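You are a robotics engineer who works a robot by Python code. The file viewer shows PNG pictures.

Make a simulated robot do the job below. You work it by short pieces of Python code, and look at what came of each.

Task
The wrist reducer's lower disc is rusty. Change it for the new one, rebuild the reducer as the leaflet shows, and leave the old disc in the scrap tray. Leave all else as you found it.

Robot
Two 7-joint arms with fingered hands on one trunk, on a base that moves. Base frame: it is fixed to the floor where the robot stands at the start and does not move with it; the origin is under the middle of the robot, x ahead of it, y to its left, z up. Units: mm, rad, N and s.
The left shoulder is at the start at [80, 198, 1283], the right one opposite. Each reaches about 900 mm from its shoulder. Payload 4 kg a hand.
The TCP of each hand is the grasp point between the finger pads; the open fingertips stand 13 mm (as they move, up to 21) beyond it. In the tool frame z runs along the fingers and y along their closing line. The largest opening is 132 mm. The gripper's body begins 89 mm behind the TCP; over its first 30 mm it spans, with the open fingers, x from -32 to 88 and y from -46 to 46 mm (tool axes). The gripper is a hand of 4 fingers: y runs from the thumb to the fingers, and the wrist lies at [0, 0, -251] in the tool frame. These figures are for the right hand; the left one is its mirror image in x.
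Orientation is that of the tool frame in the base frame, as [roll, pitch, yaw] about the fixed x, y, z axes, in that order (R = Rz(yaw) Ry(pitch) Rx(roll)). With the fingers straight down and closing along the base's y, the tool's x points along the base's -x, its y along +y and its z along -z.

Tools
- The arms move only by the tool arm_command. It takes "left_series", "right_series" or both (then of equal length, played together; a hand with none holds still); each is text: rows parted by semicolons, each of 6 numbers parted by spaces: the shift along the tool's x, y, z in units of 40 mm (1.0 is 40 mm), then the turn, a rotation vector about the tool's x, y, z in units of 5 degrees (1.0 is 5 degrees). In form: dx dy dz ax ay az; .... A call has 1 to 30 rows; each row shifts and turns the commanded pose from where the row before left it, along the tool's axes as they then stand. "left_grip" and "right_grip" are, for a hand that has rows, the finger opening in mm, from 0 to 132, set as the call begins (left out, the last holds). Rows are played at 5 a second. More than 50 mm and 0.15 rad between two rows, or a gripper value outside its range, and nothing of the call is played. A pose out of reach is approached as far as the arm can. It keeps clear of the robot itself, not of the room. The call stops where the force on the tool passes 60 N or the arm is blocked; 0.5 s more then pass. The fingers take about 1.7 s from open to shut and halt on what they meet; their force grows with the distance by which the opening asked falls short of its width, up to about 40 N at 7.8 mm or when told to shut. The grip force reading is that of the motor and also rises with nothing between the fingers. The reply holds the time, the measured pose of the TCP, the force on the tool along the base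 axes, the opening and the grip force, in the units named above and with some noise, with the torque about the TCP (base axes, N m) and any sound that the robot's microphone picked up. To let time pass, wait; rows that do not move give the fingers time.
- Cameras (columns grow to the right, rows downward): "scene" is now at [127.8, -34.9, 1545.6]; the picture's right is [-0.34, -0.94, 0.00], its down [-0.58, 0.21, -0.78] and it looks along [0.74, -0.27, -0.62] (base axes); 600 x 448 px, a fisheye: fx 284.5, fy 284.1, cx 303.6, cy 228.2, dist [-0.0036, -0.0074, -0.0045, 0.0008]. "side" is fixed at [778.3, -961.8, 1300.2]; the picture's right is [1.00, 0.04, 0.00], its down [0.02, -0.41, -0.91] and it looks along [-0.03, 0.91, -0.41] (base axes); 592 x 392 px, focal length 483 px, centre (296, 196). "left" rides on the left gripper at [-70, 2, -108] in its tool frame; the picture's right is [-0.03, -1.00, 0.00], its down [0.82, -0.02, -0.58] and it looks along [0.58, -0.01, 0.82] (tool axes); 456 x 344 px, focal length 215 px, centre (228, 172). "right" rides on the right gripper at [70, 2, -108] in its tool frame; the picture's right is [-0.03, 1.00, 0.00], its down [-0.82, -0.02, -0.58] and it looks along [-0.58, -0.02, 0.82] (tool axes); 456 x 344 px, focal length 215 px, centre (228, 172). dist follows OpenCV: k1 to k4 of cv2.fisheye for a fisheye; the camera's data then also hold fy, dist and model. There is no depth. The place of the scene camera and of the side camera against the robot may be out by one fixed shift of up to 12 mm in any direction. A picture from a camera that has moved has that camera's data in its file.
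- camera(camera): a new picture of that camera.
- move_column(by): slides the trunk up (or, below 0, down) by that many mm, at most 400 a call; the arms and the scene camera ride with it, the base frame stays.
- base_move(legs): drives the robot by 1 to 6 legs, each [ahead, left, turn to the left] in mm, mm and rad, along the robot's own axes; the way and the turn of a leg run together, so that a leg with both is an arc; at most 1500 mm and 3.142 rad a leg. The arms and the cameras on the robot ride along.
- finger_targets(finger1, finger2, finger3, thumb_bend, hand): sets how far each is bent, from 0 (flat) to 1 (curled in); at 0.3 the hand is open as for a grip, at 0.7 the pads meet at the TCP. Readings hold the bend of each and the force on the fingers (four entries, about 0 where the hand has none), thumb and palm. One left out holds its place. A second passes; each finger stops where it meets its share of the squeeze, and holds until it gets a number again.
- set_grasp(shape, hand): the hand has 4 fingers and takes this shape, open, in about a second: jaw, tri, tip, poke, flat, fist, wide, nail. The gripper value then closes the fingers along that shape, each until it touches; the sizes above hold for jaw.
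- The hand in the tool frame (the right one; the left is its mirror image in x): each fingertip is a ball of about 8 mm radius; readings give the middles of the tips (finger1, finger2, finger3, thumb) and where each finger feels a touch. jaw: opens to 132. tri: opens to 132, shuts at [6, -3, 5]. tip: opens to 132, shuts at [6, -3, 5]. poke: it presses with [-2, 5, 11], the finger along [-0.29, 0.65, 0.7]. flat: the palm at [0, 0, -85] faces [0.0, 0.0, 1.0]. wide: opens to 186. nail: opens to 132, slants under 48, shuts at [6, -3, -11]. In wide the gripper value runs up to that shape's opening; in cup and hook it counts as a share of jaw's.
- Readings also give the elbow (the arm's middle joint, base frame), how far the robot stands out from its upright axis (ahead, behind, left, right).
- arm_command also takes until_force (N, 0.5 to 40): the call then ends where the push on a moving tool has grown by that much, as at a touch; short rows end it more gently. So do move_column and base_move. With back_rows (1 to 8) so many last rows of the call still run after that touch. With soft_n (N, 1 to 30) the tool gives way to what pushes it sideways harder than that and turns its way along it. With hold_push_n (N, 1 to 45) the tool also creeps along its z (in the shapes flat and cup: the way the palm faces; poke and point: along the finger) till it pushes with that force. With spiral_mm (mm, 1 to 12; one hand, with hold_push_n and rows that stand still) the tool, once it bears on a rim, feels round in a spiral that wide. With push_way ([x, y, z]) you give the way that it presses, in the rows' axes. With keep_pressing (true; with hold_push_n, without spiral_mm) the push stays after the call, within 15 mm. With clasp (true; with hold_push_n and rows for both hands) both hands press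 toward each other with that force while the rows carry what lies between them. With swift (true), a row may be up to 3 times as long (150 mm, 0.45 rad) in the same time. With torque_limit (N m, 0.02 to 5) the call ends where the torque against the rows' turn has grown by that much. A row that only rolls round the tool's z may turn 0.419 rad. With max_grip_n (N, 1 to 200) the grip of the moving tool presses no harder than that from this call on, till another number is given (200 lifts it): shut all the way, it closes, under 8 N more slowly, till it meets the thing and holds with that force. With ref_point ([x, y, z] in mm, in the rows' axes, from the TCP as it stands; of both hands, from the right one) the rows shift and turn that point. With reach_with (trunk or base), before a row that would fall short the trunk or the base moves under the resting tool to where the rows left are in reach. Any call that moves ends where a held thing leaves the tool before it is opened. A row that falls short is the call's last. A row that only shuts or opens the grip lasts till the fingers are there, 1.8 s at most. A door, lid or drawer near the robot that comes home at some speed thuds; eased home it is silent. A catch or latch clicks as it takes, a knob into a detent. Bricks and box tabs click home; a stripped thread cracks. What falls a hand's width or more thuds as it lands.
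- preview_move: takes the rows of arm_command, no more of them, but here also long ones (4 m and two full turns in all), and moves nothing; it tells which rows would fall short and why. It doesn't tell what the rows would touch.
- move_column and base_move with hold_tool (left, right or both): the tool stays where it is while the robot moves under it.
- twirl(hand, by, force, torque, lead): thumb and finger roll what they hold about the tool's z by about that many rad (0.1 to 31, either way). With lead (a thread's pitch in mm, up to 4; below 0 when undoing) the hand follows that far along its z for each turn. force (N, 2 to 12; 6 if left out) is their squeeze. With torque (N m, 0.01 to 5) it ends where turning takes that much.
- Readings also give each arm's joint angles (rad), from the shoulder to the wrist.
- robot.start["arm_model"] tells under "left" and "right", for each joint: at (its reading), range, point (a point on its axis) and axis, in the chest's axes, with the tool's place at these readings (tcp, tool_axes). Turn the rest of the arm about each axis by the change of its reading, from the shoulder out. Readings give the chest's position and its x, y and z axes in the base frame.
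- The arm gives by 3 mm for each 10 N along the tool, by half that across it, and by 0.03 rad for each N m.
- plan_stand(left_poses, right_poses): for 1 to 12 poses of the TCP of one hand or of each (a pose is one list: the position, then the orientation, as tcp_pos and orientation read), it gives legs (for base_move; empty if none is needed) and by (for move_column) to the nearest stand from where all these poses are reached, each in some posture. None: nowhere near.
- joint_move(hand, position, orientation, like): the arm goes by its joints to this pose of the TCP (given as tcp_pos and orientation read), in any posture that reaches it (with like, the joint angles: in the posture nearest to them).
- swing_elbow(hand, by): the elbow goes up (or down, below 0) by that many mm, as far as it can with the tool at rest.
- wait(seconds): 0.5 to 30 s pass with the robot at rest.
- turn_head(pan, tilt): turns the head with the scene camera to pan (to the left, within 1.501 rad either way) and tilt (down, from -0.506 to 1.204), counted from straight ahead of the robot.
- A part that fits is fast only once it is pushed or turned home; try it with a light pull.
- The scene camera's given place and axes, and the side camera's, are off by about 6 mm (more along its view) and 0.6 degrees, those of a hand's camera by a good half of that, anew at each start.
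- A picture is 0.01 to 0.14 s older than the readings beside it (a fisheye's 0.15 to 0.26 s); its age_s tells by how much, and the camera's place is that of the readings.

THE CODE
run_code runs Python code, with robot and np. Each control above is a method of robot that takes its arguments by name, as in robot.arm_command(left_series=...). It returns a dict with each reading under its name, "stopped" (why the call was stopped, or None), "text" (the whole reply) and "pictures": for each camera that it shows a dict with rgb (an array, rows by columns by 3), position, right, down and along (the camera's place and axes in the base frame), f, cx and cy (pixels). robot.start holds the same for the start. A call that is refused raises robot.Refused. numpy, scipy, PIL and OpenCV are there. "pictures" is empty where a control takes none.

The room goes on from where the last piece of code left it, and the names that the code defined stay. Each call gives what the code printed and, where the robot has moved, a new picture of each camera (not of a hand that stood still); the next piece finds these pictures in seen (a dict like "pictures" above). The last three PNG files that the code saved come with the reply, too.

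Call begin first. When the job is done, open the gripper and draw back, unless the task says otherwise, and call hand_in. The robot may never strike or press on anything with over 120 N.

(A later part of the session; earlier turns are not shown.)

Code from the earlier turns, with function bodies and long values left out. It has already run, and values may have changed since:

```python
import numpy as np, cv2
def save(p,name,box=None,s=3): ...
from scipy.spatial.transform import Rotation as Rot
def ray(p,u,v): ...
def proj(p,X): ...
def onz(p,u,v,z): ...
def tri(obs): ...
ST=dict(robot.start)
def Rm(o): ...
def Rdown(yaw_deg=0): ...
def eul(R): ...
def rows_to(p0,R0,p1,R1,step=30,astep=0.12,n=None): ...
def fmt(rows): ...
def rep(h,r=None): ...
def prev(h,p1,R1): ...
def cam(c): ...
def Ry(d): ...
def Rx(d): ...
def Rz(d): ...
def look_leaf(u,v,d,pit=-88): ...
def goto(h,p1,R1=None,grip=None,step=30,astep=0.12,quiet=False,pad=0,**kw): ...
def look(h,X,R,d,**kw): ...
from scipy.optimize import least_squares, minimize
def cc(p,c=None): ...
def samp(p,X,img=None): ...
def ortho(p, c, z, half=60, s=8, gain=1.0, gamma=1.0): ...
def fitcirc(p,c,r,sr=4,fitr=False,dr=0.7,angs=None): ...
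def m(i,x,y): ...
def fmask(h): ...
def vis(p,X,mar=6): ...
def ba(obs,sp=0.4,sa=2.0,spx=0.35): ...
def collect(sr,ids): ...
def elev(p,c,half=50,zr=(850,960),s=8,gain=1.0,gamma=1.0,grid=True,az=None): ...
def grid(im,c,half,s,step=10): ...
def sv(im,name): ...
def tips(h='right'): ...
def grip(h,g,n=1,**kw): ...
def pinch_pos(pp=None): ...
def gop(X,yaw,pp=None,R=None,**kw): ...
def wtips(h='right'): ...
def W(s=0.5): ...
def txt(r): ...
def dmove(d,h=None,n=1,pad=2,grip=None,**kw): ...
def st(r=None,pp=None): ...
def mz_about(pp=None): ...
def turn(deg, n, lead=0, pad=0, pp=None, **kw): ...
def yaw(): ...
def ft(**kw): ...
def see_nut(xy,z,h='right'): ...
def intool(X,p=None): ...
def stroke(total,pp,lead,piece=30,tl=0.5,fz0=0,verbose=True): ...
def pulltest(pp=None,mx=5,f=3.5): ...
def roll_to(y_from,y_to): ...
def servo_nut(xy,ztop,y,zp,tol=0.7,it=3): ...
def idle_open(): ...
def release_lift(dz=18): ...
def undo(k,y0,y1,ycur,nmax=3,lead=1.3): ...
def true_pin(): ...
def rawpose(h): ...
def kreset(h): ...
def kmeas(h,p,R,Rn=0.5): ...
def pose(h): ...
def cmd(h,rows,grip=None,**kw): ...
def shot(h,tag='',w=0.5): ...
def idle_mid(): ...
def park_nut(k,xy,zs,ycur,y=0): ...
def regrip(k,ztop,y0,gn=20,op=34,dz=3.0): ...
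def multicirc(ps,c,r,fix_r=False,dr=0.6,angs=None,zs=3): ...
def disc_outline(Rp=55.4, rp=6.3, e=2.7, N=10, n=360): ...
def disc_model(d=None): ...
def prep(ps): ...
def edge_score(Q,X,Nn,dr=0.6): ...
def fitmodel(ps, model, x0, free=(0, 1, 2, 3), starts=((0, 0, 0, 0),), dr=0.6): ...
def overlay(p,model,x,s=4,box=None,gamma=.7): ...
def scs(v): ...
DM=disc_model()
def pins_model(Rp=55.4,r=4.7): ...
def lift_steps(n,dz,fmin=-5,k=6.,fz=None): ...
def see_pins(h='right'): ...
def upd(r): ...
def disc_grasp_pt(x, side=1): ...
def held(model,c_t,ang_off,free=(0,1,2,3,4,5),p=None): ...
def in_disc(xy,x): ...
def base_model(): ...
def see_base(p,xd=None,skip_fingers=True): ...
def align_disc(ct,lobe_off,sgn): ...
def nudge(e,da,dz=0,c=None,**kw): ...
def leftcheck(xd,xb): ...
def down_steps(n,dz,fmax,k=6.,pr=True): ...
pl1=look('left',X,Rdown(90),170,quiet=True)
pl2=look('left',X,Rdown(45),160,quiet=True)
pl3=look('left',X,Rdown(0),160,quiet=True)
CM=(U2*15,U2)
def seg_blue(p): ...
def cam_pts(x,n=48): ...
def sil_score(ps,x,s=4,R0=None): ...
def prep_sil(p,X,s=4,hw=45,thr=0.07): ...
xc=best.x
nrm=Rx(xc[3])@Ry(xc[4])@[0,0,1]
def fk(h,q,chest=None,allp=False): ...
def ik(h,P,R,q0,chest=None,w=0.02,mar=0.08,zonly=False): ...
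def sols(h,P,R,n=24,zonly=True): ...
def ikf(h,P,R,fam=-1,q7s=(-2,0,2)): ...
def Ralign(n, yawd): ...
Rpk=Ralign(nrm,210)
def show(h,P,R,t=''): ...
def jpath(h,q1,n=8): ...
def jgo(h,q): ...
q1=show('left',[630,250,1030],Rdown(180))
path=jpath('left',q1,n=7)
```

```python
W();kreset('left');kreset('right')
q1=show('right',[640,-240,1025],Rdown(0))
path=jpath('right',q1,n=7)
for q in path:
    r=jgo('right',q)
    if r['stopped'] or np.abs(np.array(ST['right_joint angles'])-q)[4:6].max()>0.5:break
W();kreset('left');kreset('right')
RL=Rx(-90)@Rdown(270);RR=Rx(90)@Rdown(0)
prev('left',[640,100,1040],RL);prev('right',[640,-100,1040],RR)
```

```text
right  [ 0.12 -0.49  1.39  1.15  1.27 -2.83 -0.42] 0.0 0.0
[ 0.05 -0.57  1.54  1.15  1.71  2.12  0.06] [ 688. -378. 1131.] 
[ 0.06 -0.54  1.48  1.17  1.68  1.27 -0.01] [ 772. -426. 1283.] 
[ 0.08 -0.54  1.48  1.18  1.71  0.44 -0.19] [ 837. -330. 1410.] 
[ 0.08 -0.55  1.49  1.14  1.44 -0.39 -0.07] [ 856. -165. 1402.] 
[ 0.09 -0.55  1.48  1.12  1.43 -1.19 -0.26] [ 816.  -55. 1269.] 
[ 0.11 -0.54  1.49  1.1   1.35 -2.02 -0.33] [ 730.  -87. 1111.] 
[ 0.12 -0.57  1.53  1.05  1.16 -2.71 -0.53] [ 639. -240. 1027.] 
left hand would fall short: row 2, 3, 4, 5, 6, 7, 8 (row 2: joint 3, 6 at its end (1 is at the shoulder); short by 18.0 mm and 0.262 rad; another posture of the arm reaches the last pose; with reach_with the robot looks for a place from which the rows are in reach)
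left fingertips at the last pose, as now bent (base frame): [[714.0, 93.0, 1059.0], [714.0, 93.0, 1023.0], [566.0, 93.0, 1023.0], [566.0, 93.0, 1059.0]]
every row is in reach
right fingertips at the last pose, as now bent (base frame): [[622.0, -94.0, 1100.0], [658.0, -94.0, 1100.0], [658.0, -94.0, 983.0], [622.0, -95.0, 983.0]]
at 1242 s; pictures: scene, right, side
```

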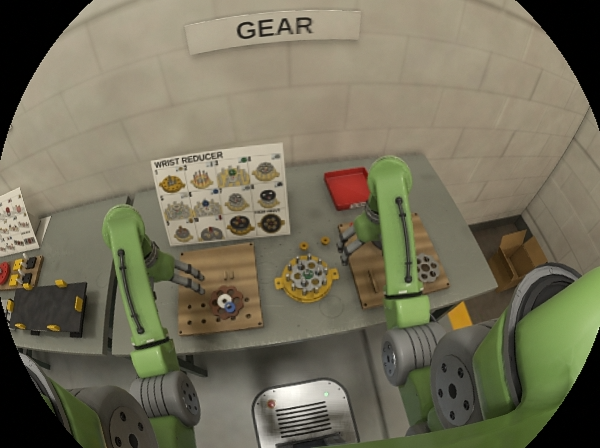

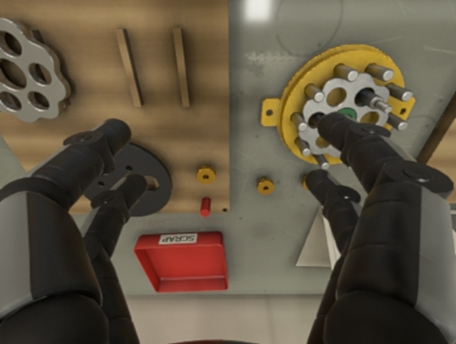

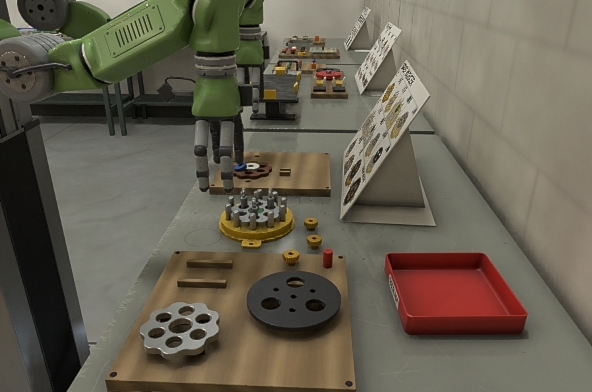

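```python
goto('left',[640,150,1040],Rx(-90)@Rdown(180),grip=44,quiet=True)
goto('left',[640,60,1040],RL,quiet=True)
goto('right',[640,-60,1040],RR,grip=50,quiet=True,pad=3)
print(ST['left_joint angles'],ST['right_joint angles'],ST['chest position'])
PL=np.array([-18.,0,5]);PR=np.array([18.,0,5])
HP=np.array([640,0,1040.])
goto('left',HP-RL@PL,RL,quiet=True)
goto('right',HP-RR@PR+[0,-45,0],RR,quiet=True,pad=2)
prev('right',HP-RR@PR,RR)
print(tips('left'),tips('right'))
pa=shot('right');pb=shot('left');save(pa,'a.png',s=2);save(pb,'b.png',s=2)
```

```text
[0.307, -0.436, 1.52, 0.195, 2.379, -2.381, 0.592] [0.312, -0.436, 1.279, 0.574, 2.426, -2.395, -0.824] [202.1, 0.9, 1360.8]
every row is in reach
right fingertips at the last pose, as now bent (base frame): [[641.0, -1.0, 1072.0], [677.0, 0.0, 1072.0], [677.0, 0.0, 1006.0], [641.0, 0.0, 1006.0]]
[[-17.6  30.3   5. ]
 [ 17.8  29.5   4.9]
 [ 18.1 -29.9   4.9]
 [-18.6 -29.5   3.6]] [[ 17.8  34.    4.6]
 [-18.3  33.1   5.3]
 [-17.8 -32.9   4.4]
 [ 17.9 -32.8   5. ]]
at 1255 s; pictures: scene, right, left, side, a.png, b.png
```

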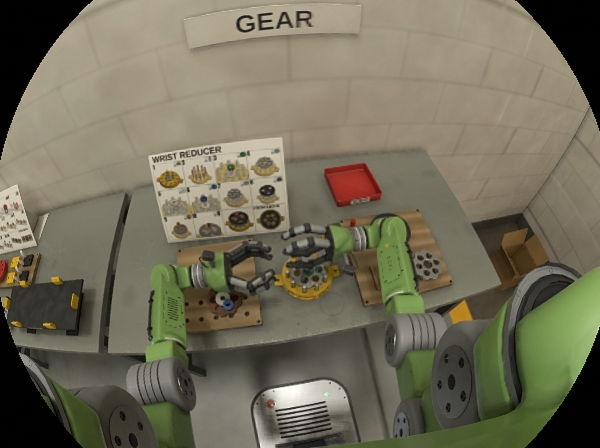

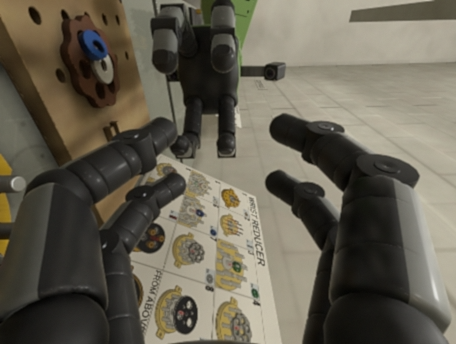

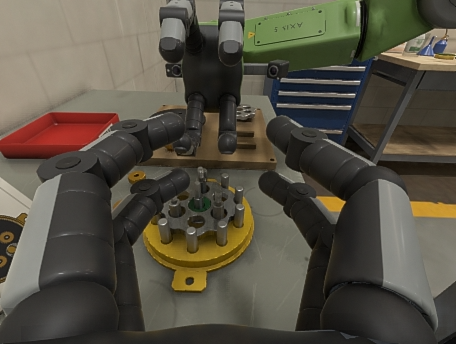

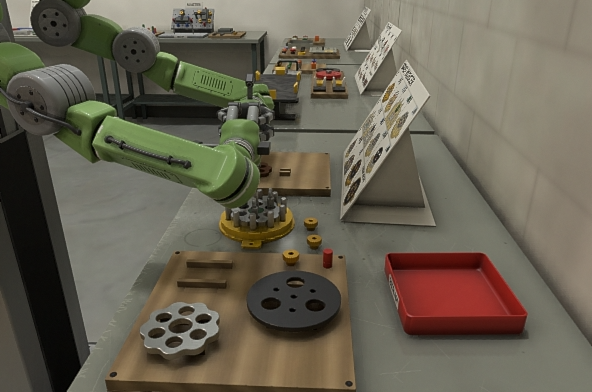

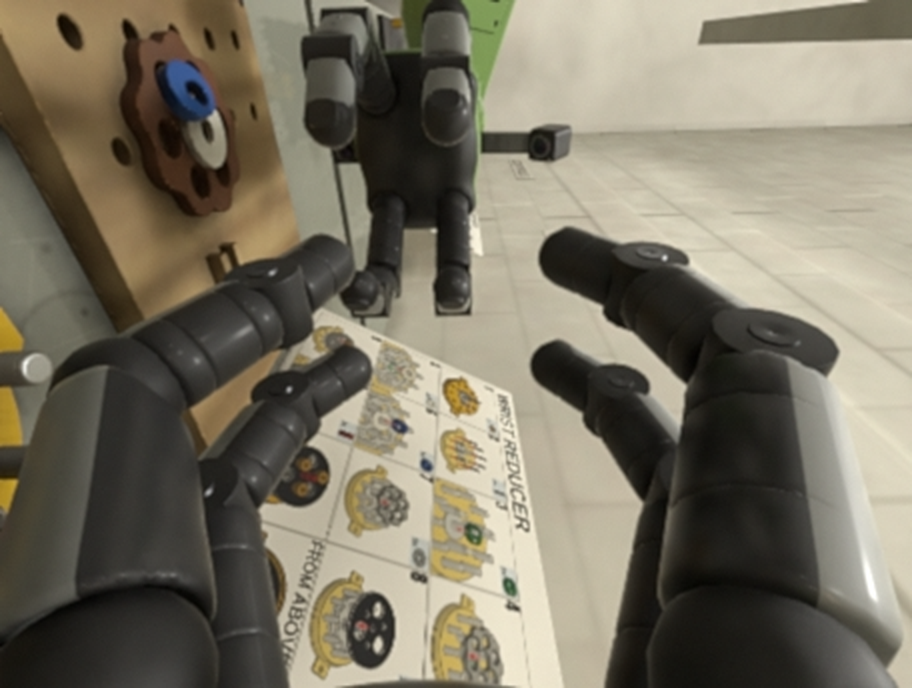

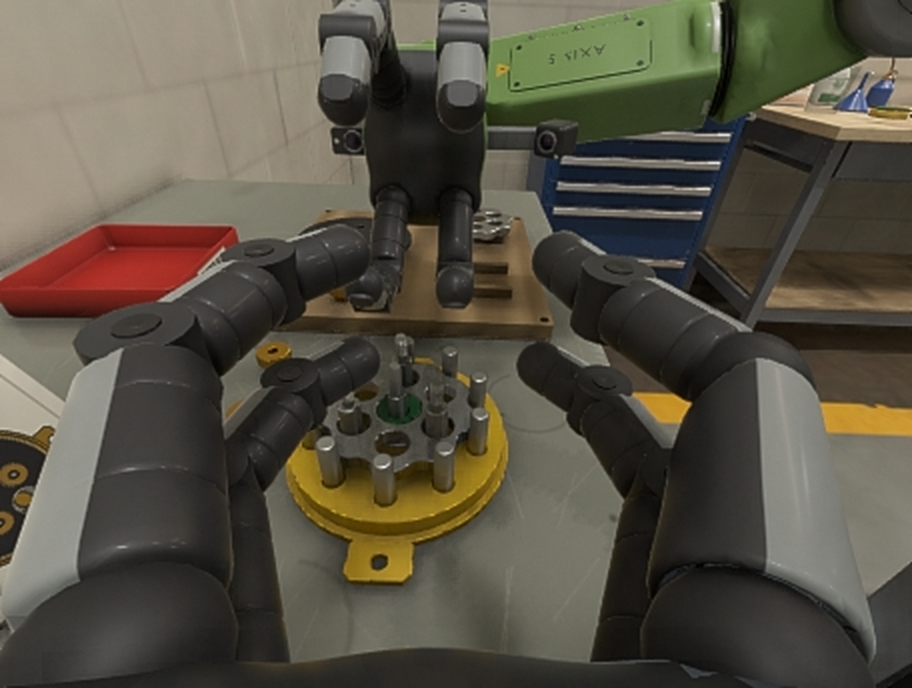

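```python
goto('right',[622,-110,1050],RR,quiet=True)
goto('left',[630,100,1040],Rx(-90)@Rdown(210),quiet=True)
H='left';PP=PL.copy()
XC=np.array([612.6,134.2,889.])
goto('left',XC+nrm*90-Rpk@PP,Rpk,quiet=True)
gop(XC+nrm*40,0,R=Rpk,pad=2,quiet=True);st()
pl4=shot('left');save(pl4,'a.png',(108,20,348,220),4)
def fit_cam(pics,x0,free=(0,1,2,3,4),thr=0.07,R0=None):
    ps=[prep_sil(q,x0[:3],thr=thr) for q in pics];x0=np.array(x0,float);free=list(free)
    def full(v): x=x0.copy();x[free]=v;return x
    v0=x0[free]
    for it in range(2):
        res=minimize(lambda v:sil_score(ps,full(v),R0=R0),v0,method='Nelder-Mead',options=dict(initial_simplex=np.vstack([v0,v0+np.diag(np.array([1.5,1.5,1.5,5,5])[free])]),xatol=.05,fatol=.05));v0=res.x
    return full(res.x),round(res.fun/len(ps),1)
print(fit_cam([pl4],xc))
print(fit_cam([pl1,pl2,pl3,pl4],xc))
print('washer',multicirc([pl4],[635,149,885],21.1,fix_r=True))
print('disc',fitmodel([pl4],DM,[634.3,146.4,881,89]))
print(tips('left'))
```

```text
left p [ 617.9  106.4 1022.7] eul [120.55  20.17  18.39] F [0.1, 0.4, -0.8] M [-0.01, 0.02, 0.01] w 44.1 gf 0.1 stop stopped in row 6 (left hand): the arm was blocked (arm near the robot's body); the commanded pose is now the measured one t 1260.2
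left p [ 618.3  107.  1023. ] eul [121.98  19.54  19.19] F [-0.5, 0.2, -0.3] M [0.02, 0.02, 0.02] w 44.1 gf 0.0 stop stopped in row 2 (left hand): the arm was blocked (arm near the robot's body); the commanded pose is now the measured one t 1261.3
pin [ 602.84   97.13 1026.52] F [-0.5, 0.2, -0.3] M [0.02, 0.02, 0.02] w 44.1 ff [0.0, 0.1, 0.0, 0.0, 0.1, 0.1]  
Traceback (most recent call last):
  File "code100", line 15, in <module>
    print(fit_cam([pl4],xc))
          ~~~~~~~^^^^^^^^^^
  File "code100", line 9, in fit_cam
    ps=[prep_sil(q,x0[:3],thr=thr) for q in pics];x0=np.array(x0,float);free=list(free)
        ~~~~~~~~^^^^^^^^^^^^^^^^^^
  File "code91", line 20, in prep_sil
    m=(b>thr).astype(np.uint8);n,lab,stt,_=cv2.connectedComponentsWithStats(m);k=1+np.argmax(stt[1:,4]);m=(lab==k).astype(np.uint8)
                                                                                   ~~~~~~~~~^^^^^^^^^^^
ValueError: attempt to get argmax of an empty sequence
at 1262 s; pictures: scene, right, left, side, a.png
```

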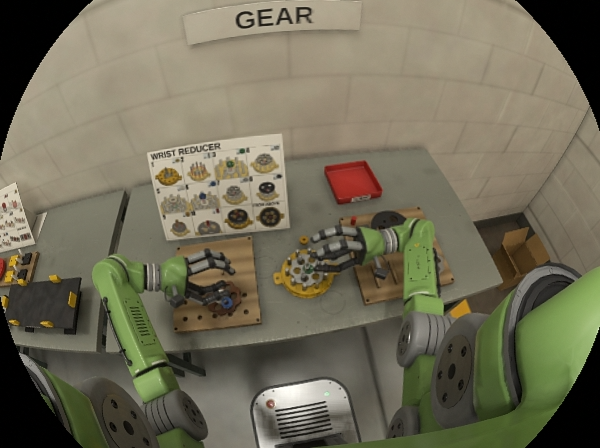

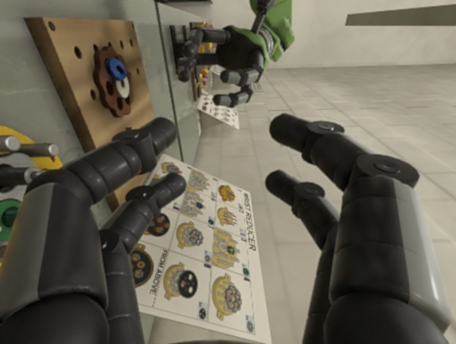

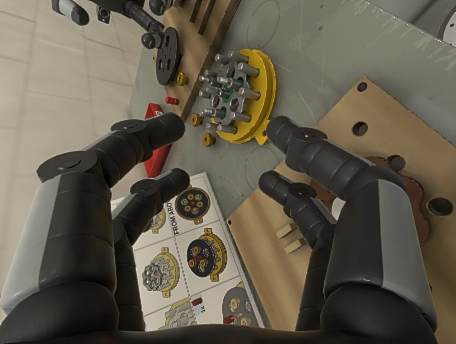

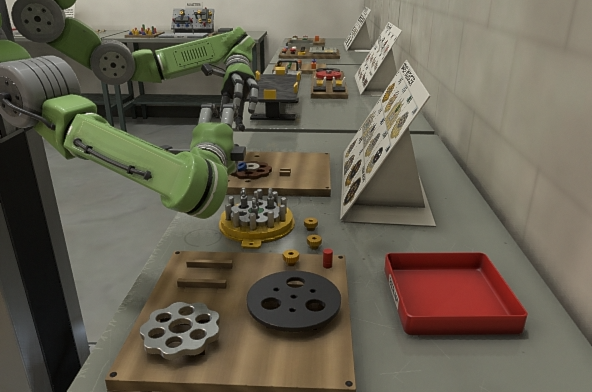

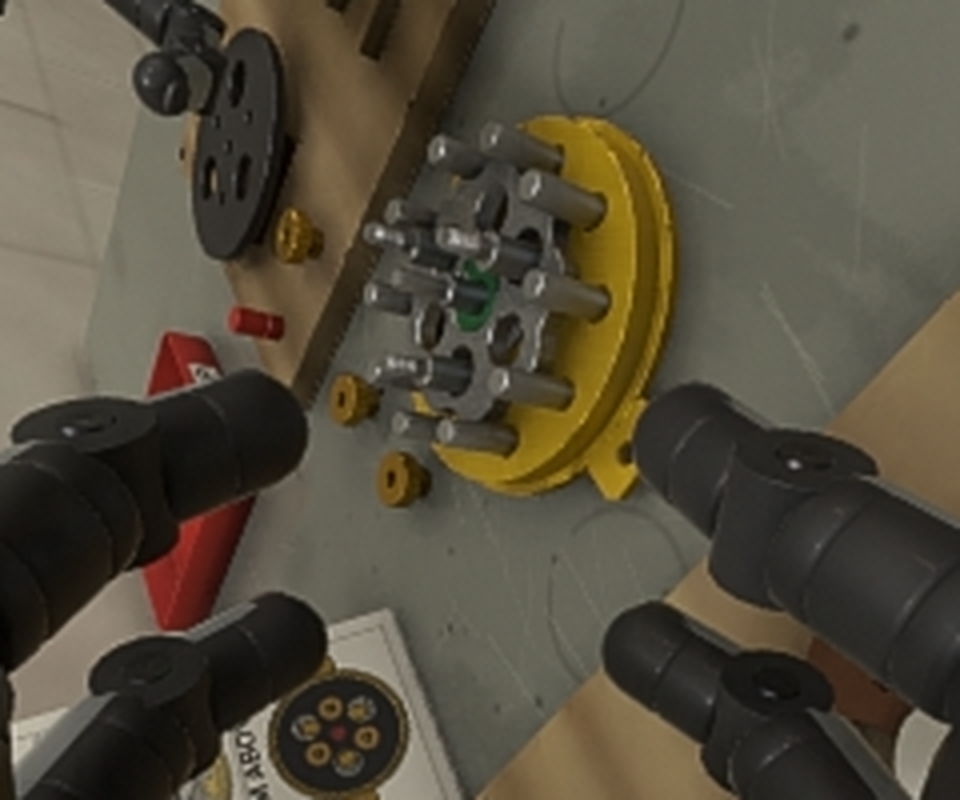

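```python
W();kreset('left');print(ST['left_joint angles'],ST['left_elbow'],ST['chest position']);print(fk('left',ST['left_joint angles'],allp=True)[2].round())
print(pose('left'))
prev('left',[690,130,1010],Rdown(210))
prev('left',[690,130,1010],Rpk)
prev('left',XC+nrm*40-Rpk@PP,Rpk)
```

```text
[0.387, -0.723, 1.431, 1.059, 2.009, -2.423, -0.201] [304.1, 206.7, 1124.7] [203.1, 0.1, 1352.4]
[[ 280.  199. 1453.]
 [ 280.  199. 1353.]
 [ 178.  157. 1226.]
 [ 304.  208. 1123.]
 [ 400.  247. 1106.]
 [ 588.  324. 1147.]
 [ 596.  263. 1113.]]
(array([ 617.2,  106.4, 1023. ]), array([[ 0.89,  0.44,  0.11],
       [ 0.31, -0.41, -0.86],
       [-0.34,  0.8 , -0.5 ]]))
every row is in reach
left fingertips at the last pose, as now bent (base frame): [[690.0, 95.0, 1004.0], [721.0, 113.0, 1004.0], [691.0, 165.0, 1004.0], [660.0, 147.0, 1004.0]]
every row is in reach
left fingertips at the last pose, as now bent (base frame): [[693.0, 97.0, 997.0], [721.0, 114.0, 1012.0], [691.0, 166.0, 1012.0], [663.0, 149.0, 997.0]]
every row is in reach
left fingertips at the last pose, as now bent (base frame): [[613.0, 100.0, 924.0], [641.0, 116.0, 939.0], [611.0, 168.0, 939.0], [583.0, 152.0, 924.0]]
at 1262 s; pictures: scene, side
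```

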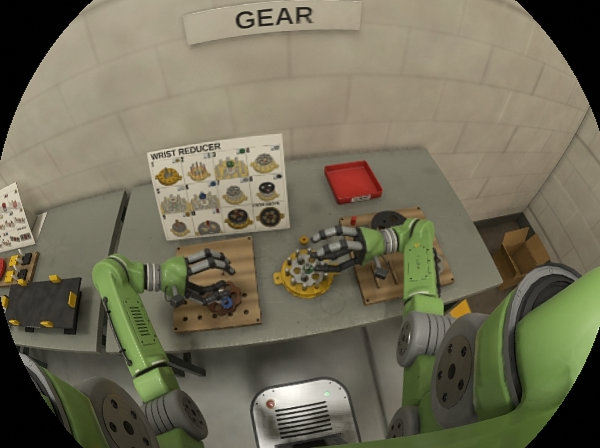

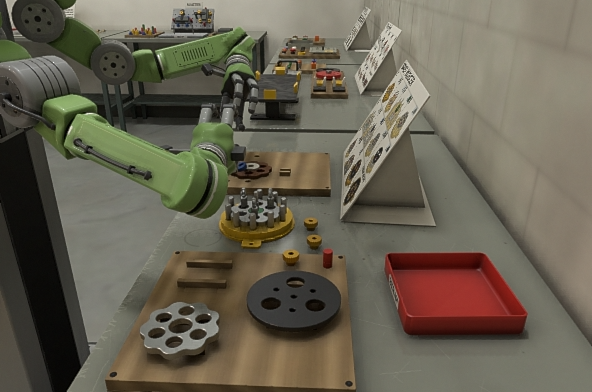

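```python
r=goto('left',[690,130,1000],Rpk,quiet=True);assert not r['stopped']
r=gop(XC+nrm*40+[10,0,15],0,R=Rpk,quiet=True);assert not r['stopped']
r=gop(XC+nrm*40,0,R=Rpk,pad=2,quiet=True);st();assert not r['stopped']
pl4=shot('left');save(pl4,'a.png',(108,20,348,220),4)
print(fit_cam([pl4],xc))
print(fit_cam([pl1,pl2,pl3,pl4],xc))
print('washer',multicirc([pl4],[635,149,885],21.1,fix_r=True))
print('disc',fitmodel([pl4],DM,[634.3,146.4,881,89]))
print(tips('left'),ST['left_joint angles'])
```

```text
left p [ 625.8  109.1 1018.4] eul [129.77  15.07  23.09] F [0.8, 0.9, 0.1] M [0.02, 0.0, 0.01] w 44.1 gf 0.0 stop stopped in row 3 (left hand): the arm was blocked (arm near the robot's body); the commanded pose is now the measured one t 1263.3
Traceback (most recent call last):
  File "code102", line 1, in <module>
    r=goto('left',[690,130,1000],Rpk,quiet=True);assert not r['stopped']
                                                        ^^^^^^^^^^^^^^^^
AssertionError
at 1263 s; pictures: scene, left, side
```

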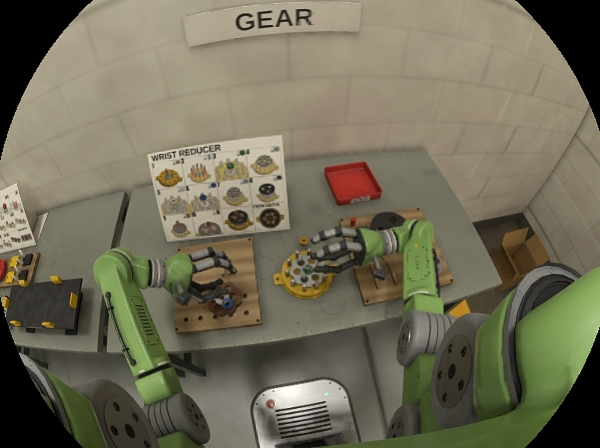

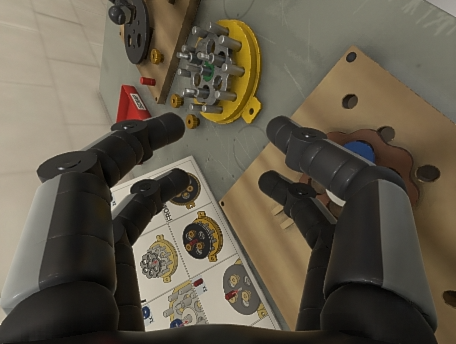

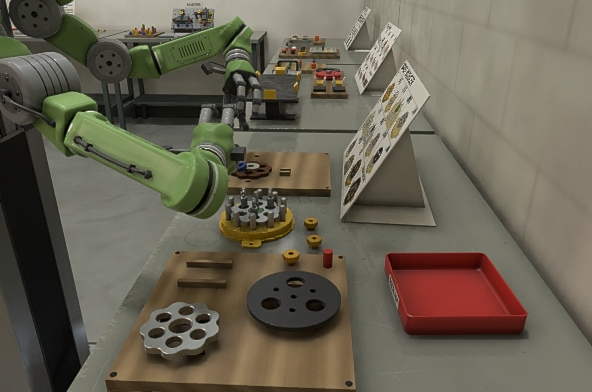

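```python
W();kreset('left');t,R=pose('left')
r=goto('left',t+[80,-30,0],R,step=15,quiet=True);print(ST['left_joint angles'],ST['chest position'],fk('left',ST['left_joint angles'],allp=True)[2][2].round());assert not r['stopped']
r=goto('left',[710,100,1000],Rdown(210),quiet=True,astep=0.08);print(ST['left_joint angles'],ST['chest position'],fk('left',ST['left_joint angles'],allp=True)[2][2].round());assert not r['stopped']
```

```text
[0.192, -0.394, 1.288, 0.939, 1.67, -2.152, -0.281] [203.7, 1.0, 1363.8] [ 218.  187. 1209.]
[-0.22, -0.171, 1.396, 0.714, 1.004, -2.52, 0.175] [203.5, 0.5, 1363.8] [ 253.  205. 1198.]
at 1269 s; pictures: scene, left, side
```

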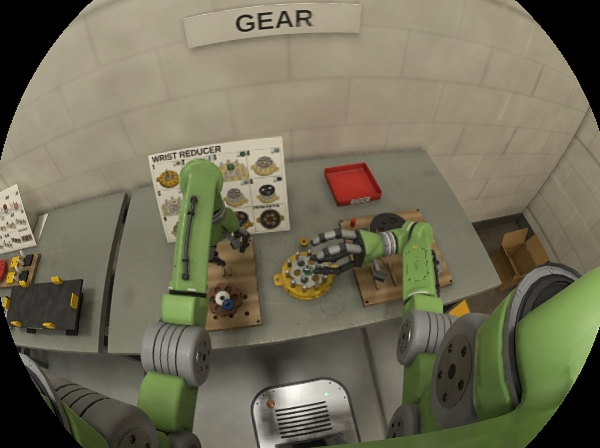

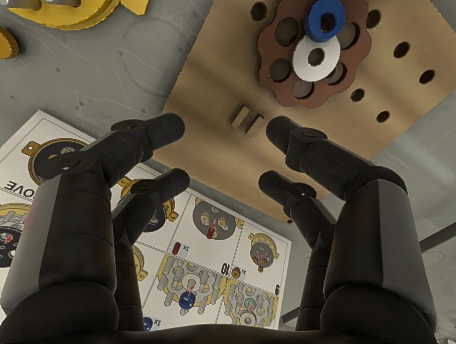

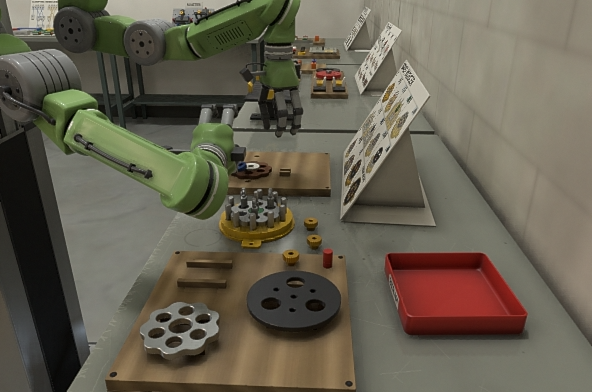

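```python
r=upd(robot.move_column(by=40));W();kreset('left');kreset('right');print(pose('left')[0],pose('right')[0],ST['chest position'])
r=gop(XC+nrm*40+[30,0,20],0,R=Rpk,quiet=True,astep=.08);print(ST['left_joint angles']);assert not r['stopped']
r=gop(XC+nrm*40,0,R=Rpk,pad=2,quiet=True,step=15);st();assert not r['stopped']
pl4=shot('left');save(pl4,'a.png',(108,20,348,220),4)
print(fit_cam([pl4],xc))
print(fit_cam([pl1,pl2,pl3,pl4],xc))
print('washer',multicirc([pl4],[635,149,885],21.1,fix_r=True))
print('disc',fitmodel([pl4],DM,[634.3,146.4,881,89]))
print(tips('left'),ST['left_joint angles'])
```

```text
[ 709.8  100.  1039.9] [ 623.  -110.9 1089.5] [204.7, -1.0, 1403.0]
[-0.417, -0.689, 1.072, 1.473, 0.264, -1.927, -0.059]
pin [598.06 125.98 925.85] F [-0.4, 1.3, -0.3] M [0.01, -0.03, -0.01] w 44.1 ff [0.1, 0.0, 0.0, 0.0, 0.1, 0.1]  
(array([613.12, 135.95, 887.06,  22.24, -31.81]), np.float64(61.6))
(array([612.43, 135.01, 888.63,  14.46, -22.34]), np.float64(109.6))
washer (array([633.73, 149.53, 886.1 ,  24.38]), np.float64(2.32))
disc (array([633.41, 146.87, 880.75,  88.4 ,   0.  ,   0.  ]), np.float64(1.23))
[[-17.6  30.3   5. ]
 [ 17.8  29.5   4.9]
 [ 18.1 -29.9   4.9]
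 [-18.6 -29.5   3.6]] [-0.471, -0.787, 1.045, 1.541, 0.227, -1.88, -0.014]
at 1274 s; pictures: scene, right, left, side, a.png
```

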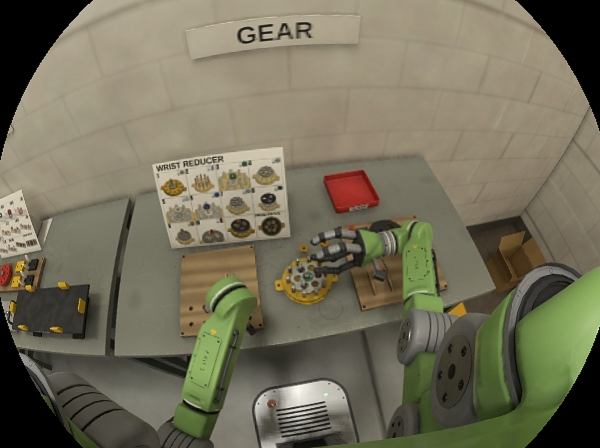

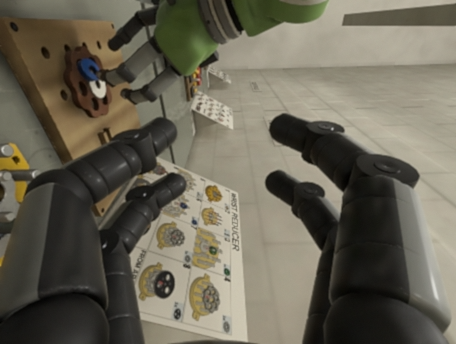

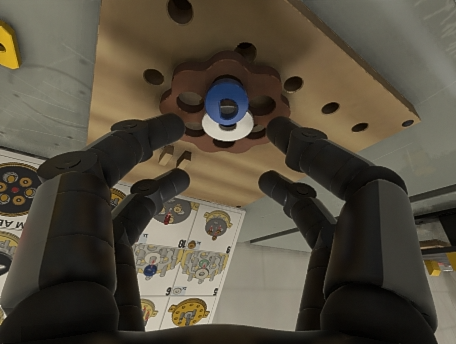

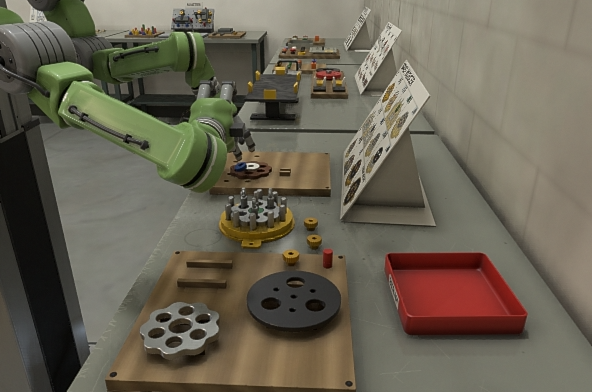

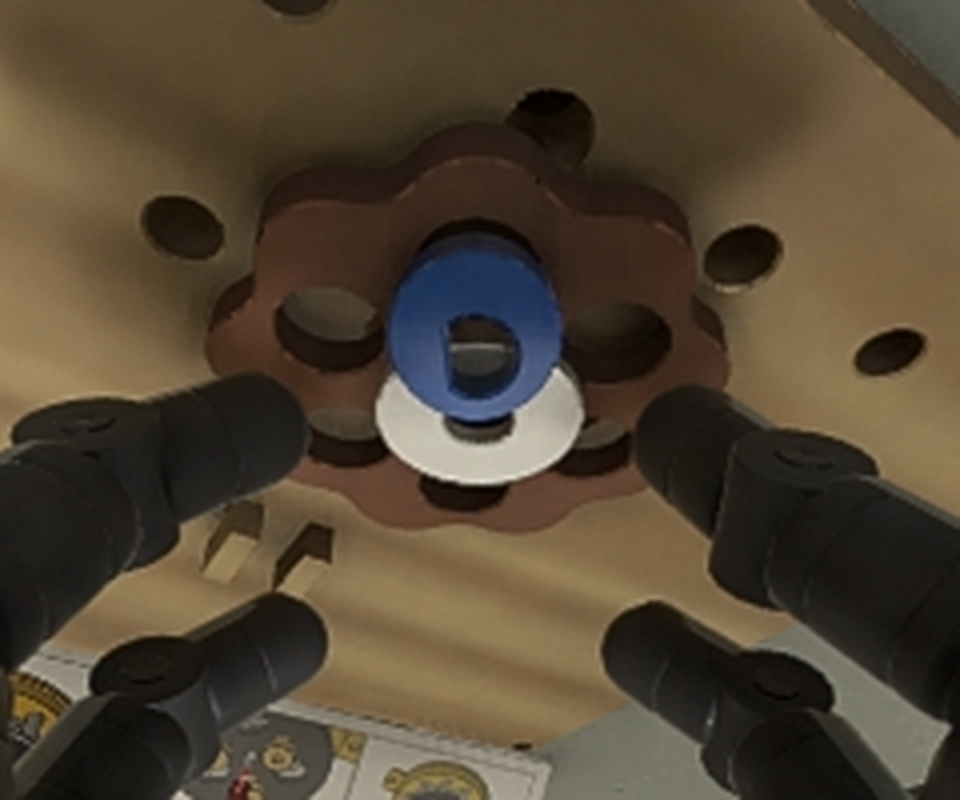

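```python
XC=np.array([612.9,135.4,888.8])
r=gop(XC+nrm*14,0,R=Rpk,pad=2,quiet=True,step=5,until_force=3);st(r);assert not r['stopped']
pl5=shot('left');save(pl5,'a.png',(148,50,308,190),6)
x5=fit_cam([pl5],xc,free=(0,1,2));print(x5,intool(x5[0][:3],pl5))
x5=fit_cam([pl5],xc);print(x5,intool(x5[0][:3],pl5))
def faceR(x): return Rx(x[3])@Ry(x[4])
# top face circle fit
for p_ in (pl4,pl5):
    x0=xc[:3]+faceR(xc)[:,2]*5
    x,s=fitmodel([p_],CM,[*x0,0,xc[3],xc[4]],free=(0,1,2,4,5),starts=((0,0,0,0),(0,1,0,0),(0,1,-1,0)));print(x,s,x[:3]-5*(Rx(x[4])@Ry(x[5]))[:,2])
print('disc',fitmodel([pl5],DM,[634.3,146.4,881,89]))
q=cc(pl5);im=cv2.resize(((pl5['rgb']/255.)**.6*255).astype(np.uint8),None,fx=6,fy=6,interpolation=cv2.INTER_CUBIC)
for T in tips('left'):
    X=pl5['tcp']+pl5['R']@T;u,v=proj(q,X)[0]*6;cv2.circle(im,(int(u),int(v)),int(8*215/((X-q['position'])@q['along'])*6),(255,0,0),1)
for u,v in proj(q,cam_pts(x5[0]))*6: cv2.circle(im,(int(u),int(v)),1,(255,255,0),-1)
sv(im[300:1260,840:1900],'b.png')
```

```text
pin [607.59 132.43 901.37] F [0.14, 0.04, -0.16] M [-0.01, 0.0, -0.01] w 44.1 ff [0.1, 0.0, 0.0, 0.1, 0.0, 0.0]  
(array([615.28, 137.39, 884.83,  13.66, -21.89]), np.float64(115.1)) [-17.13  -0.34  23.83]
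(array([614.76, 136.89, 886.11,  16.06,  -8.3 ]), np.float64(93.9)) [-17.21  -0.16  22.37]
[609.61 134.   893.12   0.     9.51 -18.99] 1.97 [611.24 134.78 888.46]
[611.34 135.08 891.21   0.    12.1  -21.19] 2.03 [613.15 136.05 886.65]
disc (array([633.46, 147.17, 880.64,  88.36,   0.  ,   0.  ]), np.float64(1.17))
at 1276 s; pictures: scene, left, side, a.png, b.png
```

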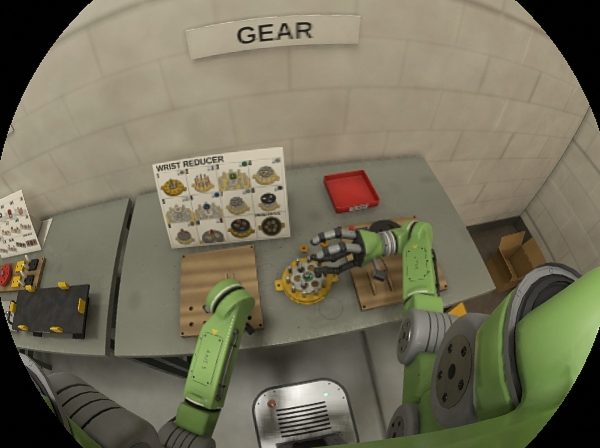

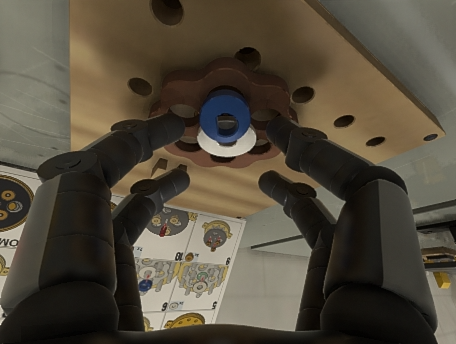

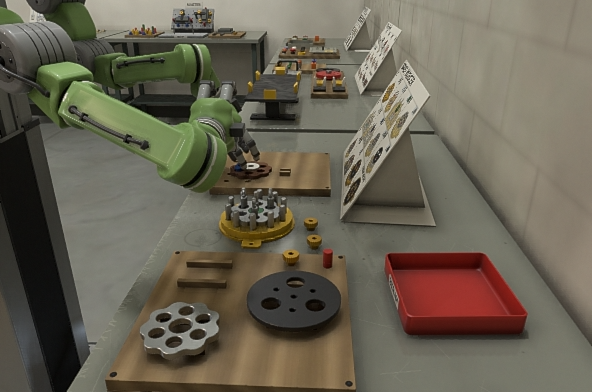

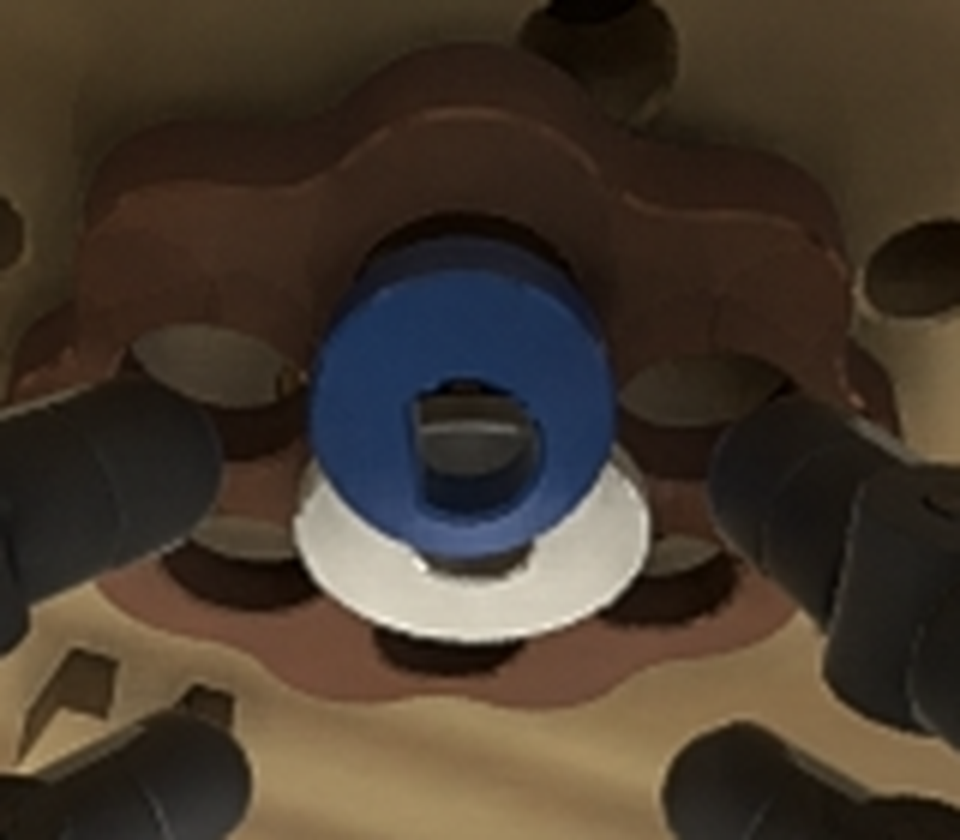

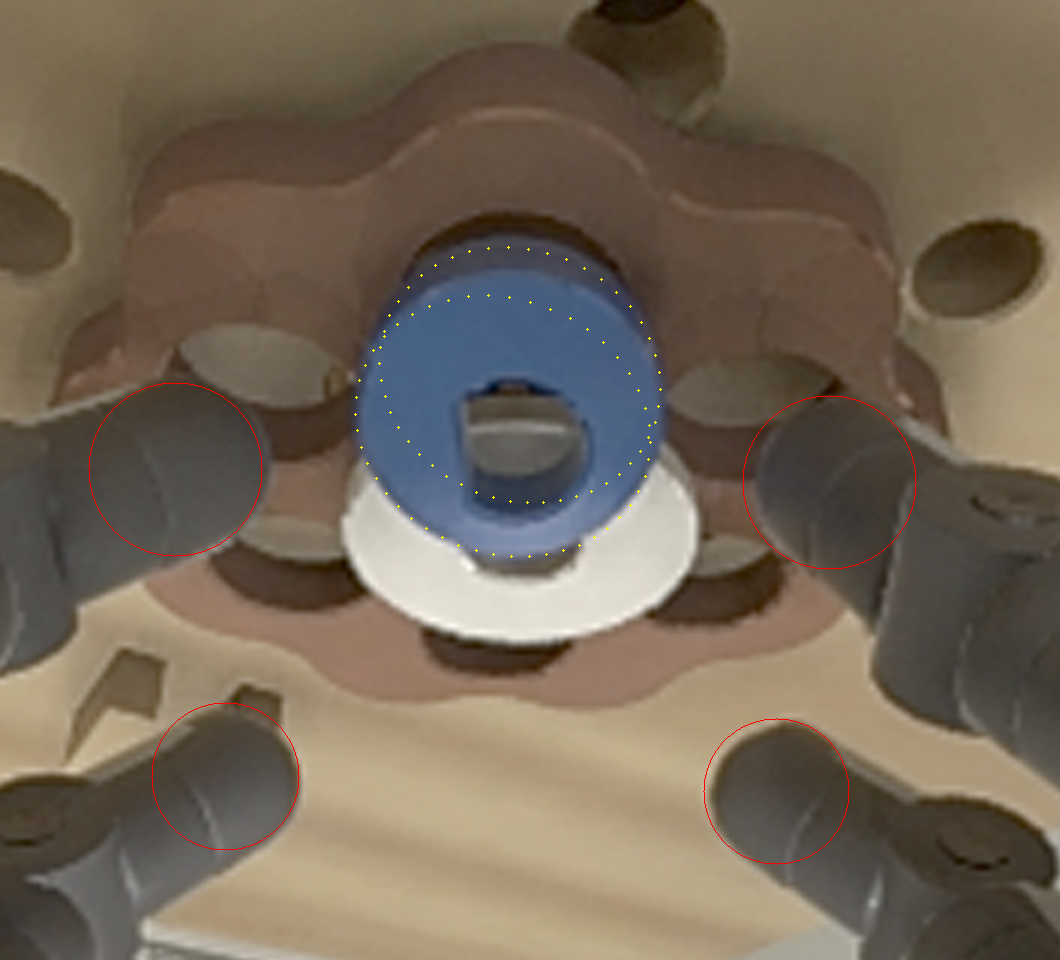

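```python
XC=np.array([613.2,135.8,888.0])
r=gop(XC+[-0.8,-0.5,5],0,R=Rpk,pad=2,quiet=True,step=3,until_force=3);st(r);assert not r['stopped']
r=down_steps(9,0.8,1.2)
pl6=shot('left');save(pl6,'a.png',(148,50,308,190),6)
x0=np.array([611.3,135,891.5]);x,s=fitmodel([pl6],CM,[*x0,0,xc[3],xc[4]],free=(0,1,2,4,5),starts=((0,0,0,0),(0,1,0,0),(0,1,-1,0)));c_=x[:3]-5*(Rx(x[4])@Ry(x[5]))[:,2];print(x,s,c_,intool(c_,pl6))
```

```text
pin [611.96 135.25 892.84] F [0.12, -0.28, 0.25] M [-0.02, -0.06, 0.03] w 44.1 ff [0.0, 0.1, 0.0, 0.1, 0.0, 0.0]  
pin [611.99 134.88 892.11] F [0.23, 0.21, -0.15] M [0.0, -0.02, -0.02] w 44.1 ff [0.0, 0.0, 0.0, 0.1, 0.0, 0.0]  
pin [611.88 134.92 891.42] F [0.12, -0.25, 0.54] M [0.01, 0.01, 0.02] w 44.1 ff [0.0, 0.0, 0.0, 0.0, 0.1, 0.0]  
pin [611.96 134.92 890.32] F [0.28, 0.87, 0.63] M [0.02, 0.02, 0.0] w 44.3 ff [0.0, 0.1, 0.0, 0.0, 0.7, 0.0]  
pin [611.96 135.07 889.52] F [0.12, 0.39, 0.28] M [0.0, 0.01, 0.0] w 44.1 ff [0.0, 0.0, 0.1, 0.0, 0.5, 0.1]  
pin [611.69 135.19 888.66] F [0.57, -0.4, 0.44] M [0.0, 0.04, 0.02] w 43.9 ff [0.1, 0.1, 0.1, 0.0, 1.3, 0.0]  
pin [611.81 135.19 888.16] F [1.79, 0.1, 2.71] M [0.04, 0.03, -0.05] w 42.7 ff [0.0, 0.0, 0.0, 0.0, 4.0, 0.0]  
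[611.18 135.29 890.02   0.    12.76 -20.51] 2.1 [612.94 136.33 885.46] [-17.99  -0.54   8.22]
at 1282 s; pictures: scene, left, side, a.png
```

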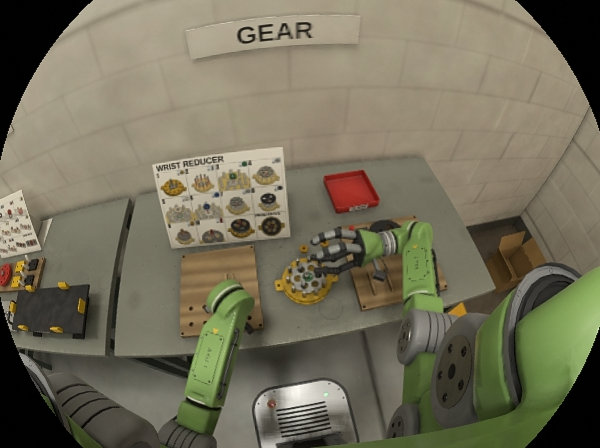

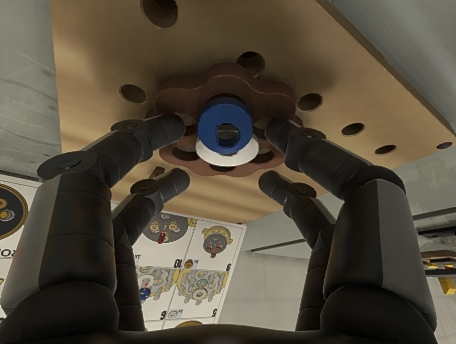

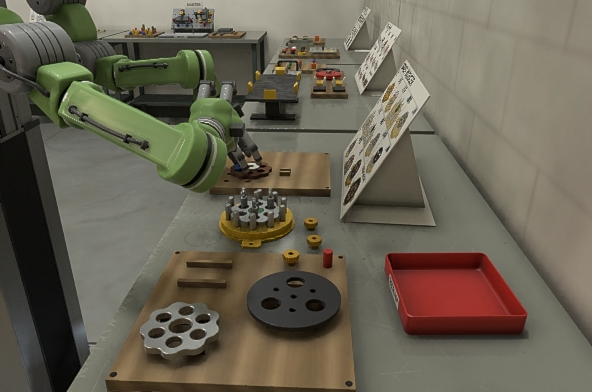

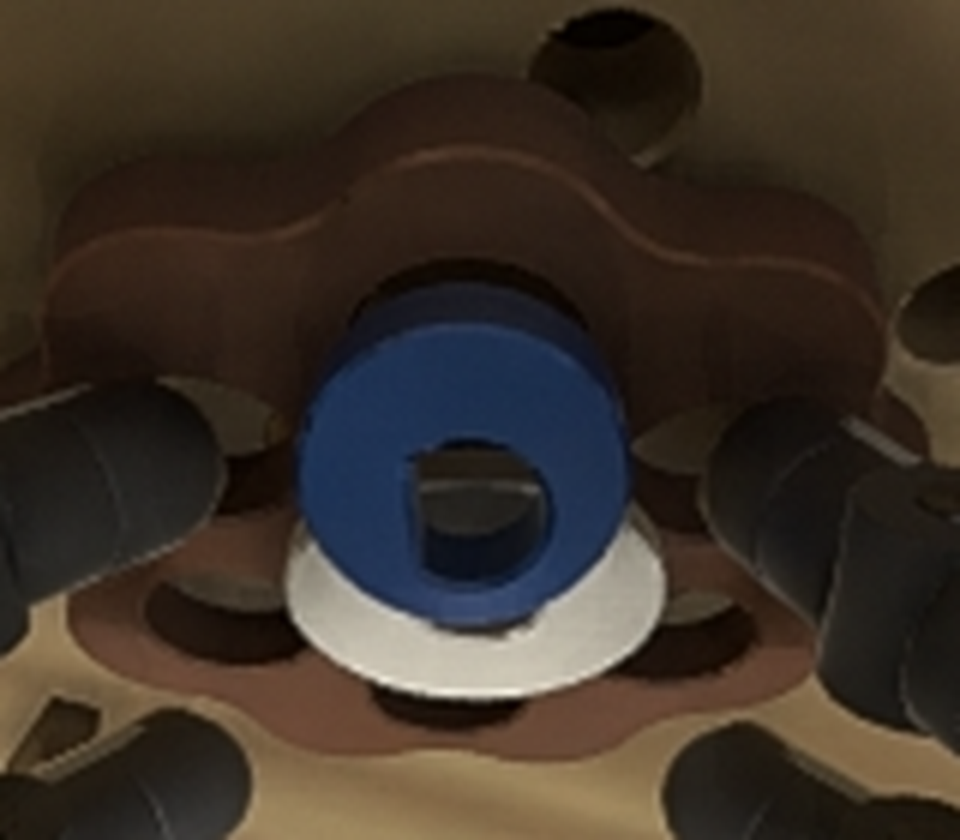

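```python
r=dmove([0.4,0.2,1.1]);st(r);print(tips('left'))
r=grip(H,0,n=8,max_grip_n=18);st(r);print(tips('left'))
pl7=shot('left');save(pl7,'a.png',(148,50,308,190),6)
x,s=fitmodel([pl7],CM,[*x0,0,xc[3],xc[4]],free=(0,1,2,4,5),starts=((0,0,0,0),(0,1,0,0),(0,1,-1,0)));c_=x[:3]-5*(Rx(x[4])@Ry(x[5]))[:,2];print(x,s,c_,intool(c_,pl7))
print([l for l in r['text'].split('\n') if 'touch' in l])
```

```text
pin [612.43 135.38 889.4 ] F [1.41, -0.66, 1.66] M [0.04, 0.03, -0.01] w 44.4 ff [0.0, 0.0, 0.1, 0.0, 2.7, 0.0]  
[[-17.6  30.3   5. ]
 [ 17.8  29.5   4.9]
 [ 18.1 -29.9   4.9]
 [-19.1 -29.9   4.8]]
pin [612.43 135.38 889.4 ] F [0.49, -0.05, 0.43] M [0.01, -0.01, 0.02] w 15.7 ff [16.6, 0.1, 0.0, 0.0, 15.9, 0.0]  
[[-17.5  20.6   4.9]
 [ 18.3   5.3   5.3]
 [ 17.7  -4.    4.4]
 [-18.5 -18.7   3.8]]
[612.59 134.51 891.53   0.    14.12 -22.43] 1.77 [614.49 135.64 887.05] [-17.76   0.56   8.05]
['left_touch: [[-18.5, 17.1, 5.6], -, -, [-18.1, -14.1, 3.5]]']
at 1286 s; pictures: scene, left, side, a.png
```

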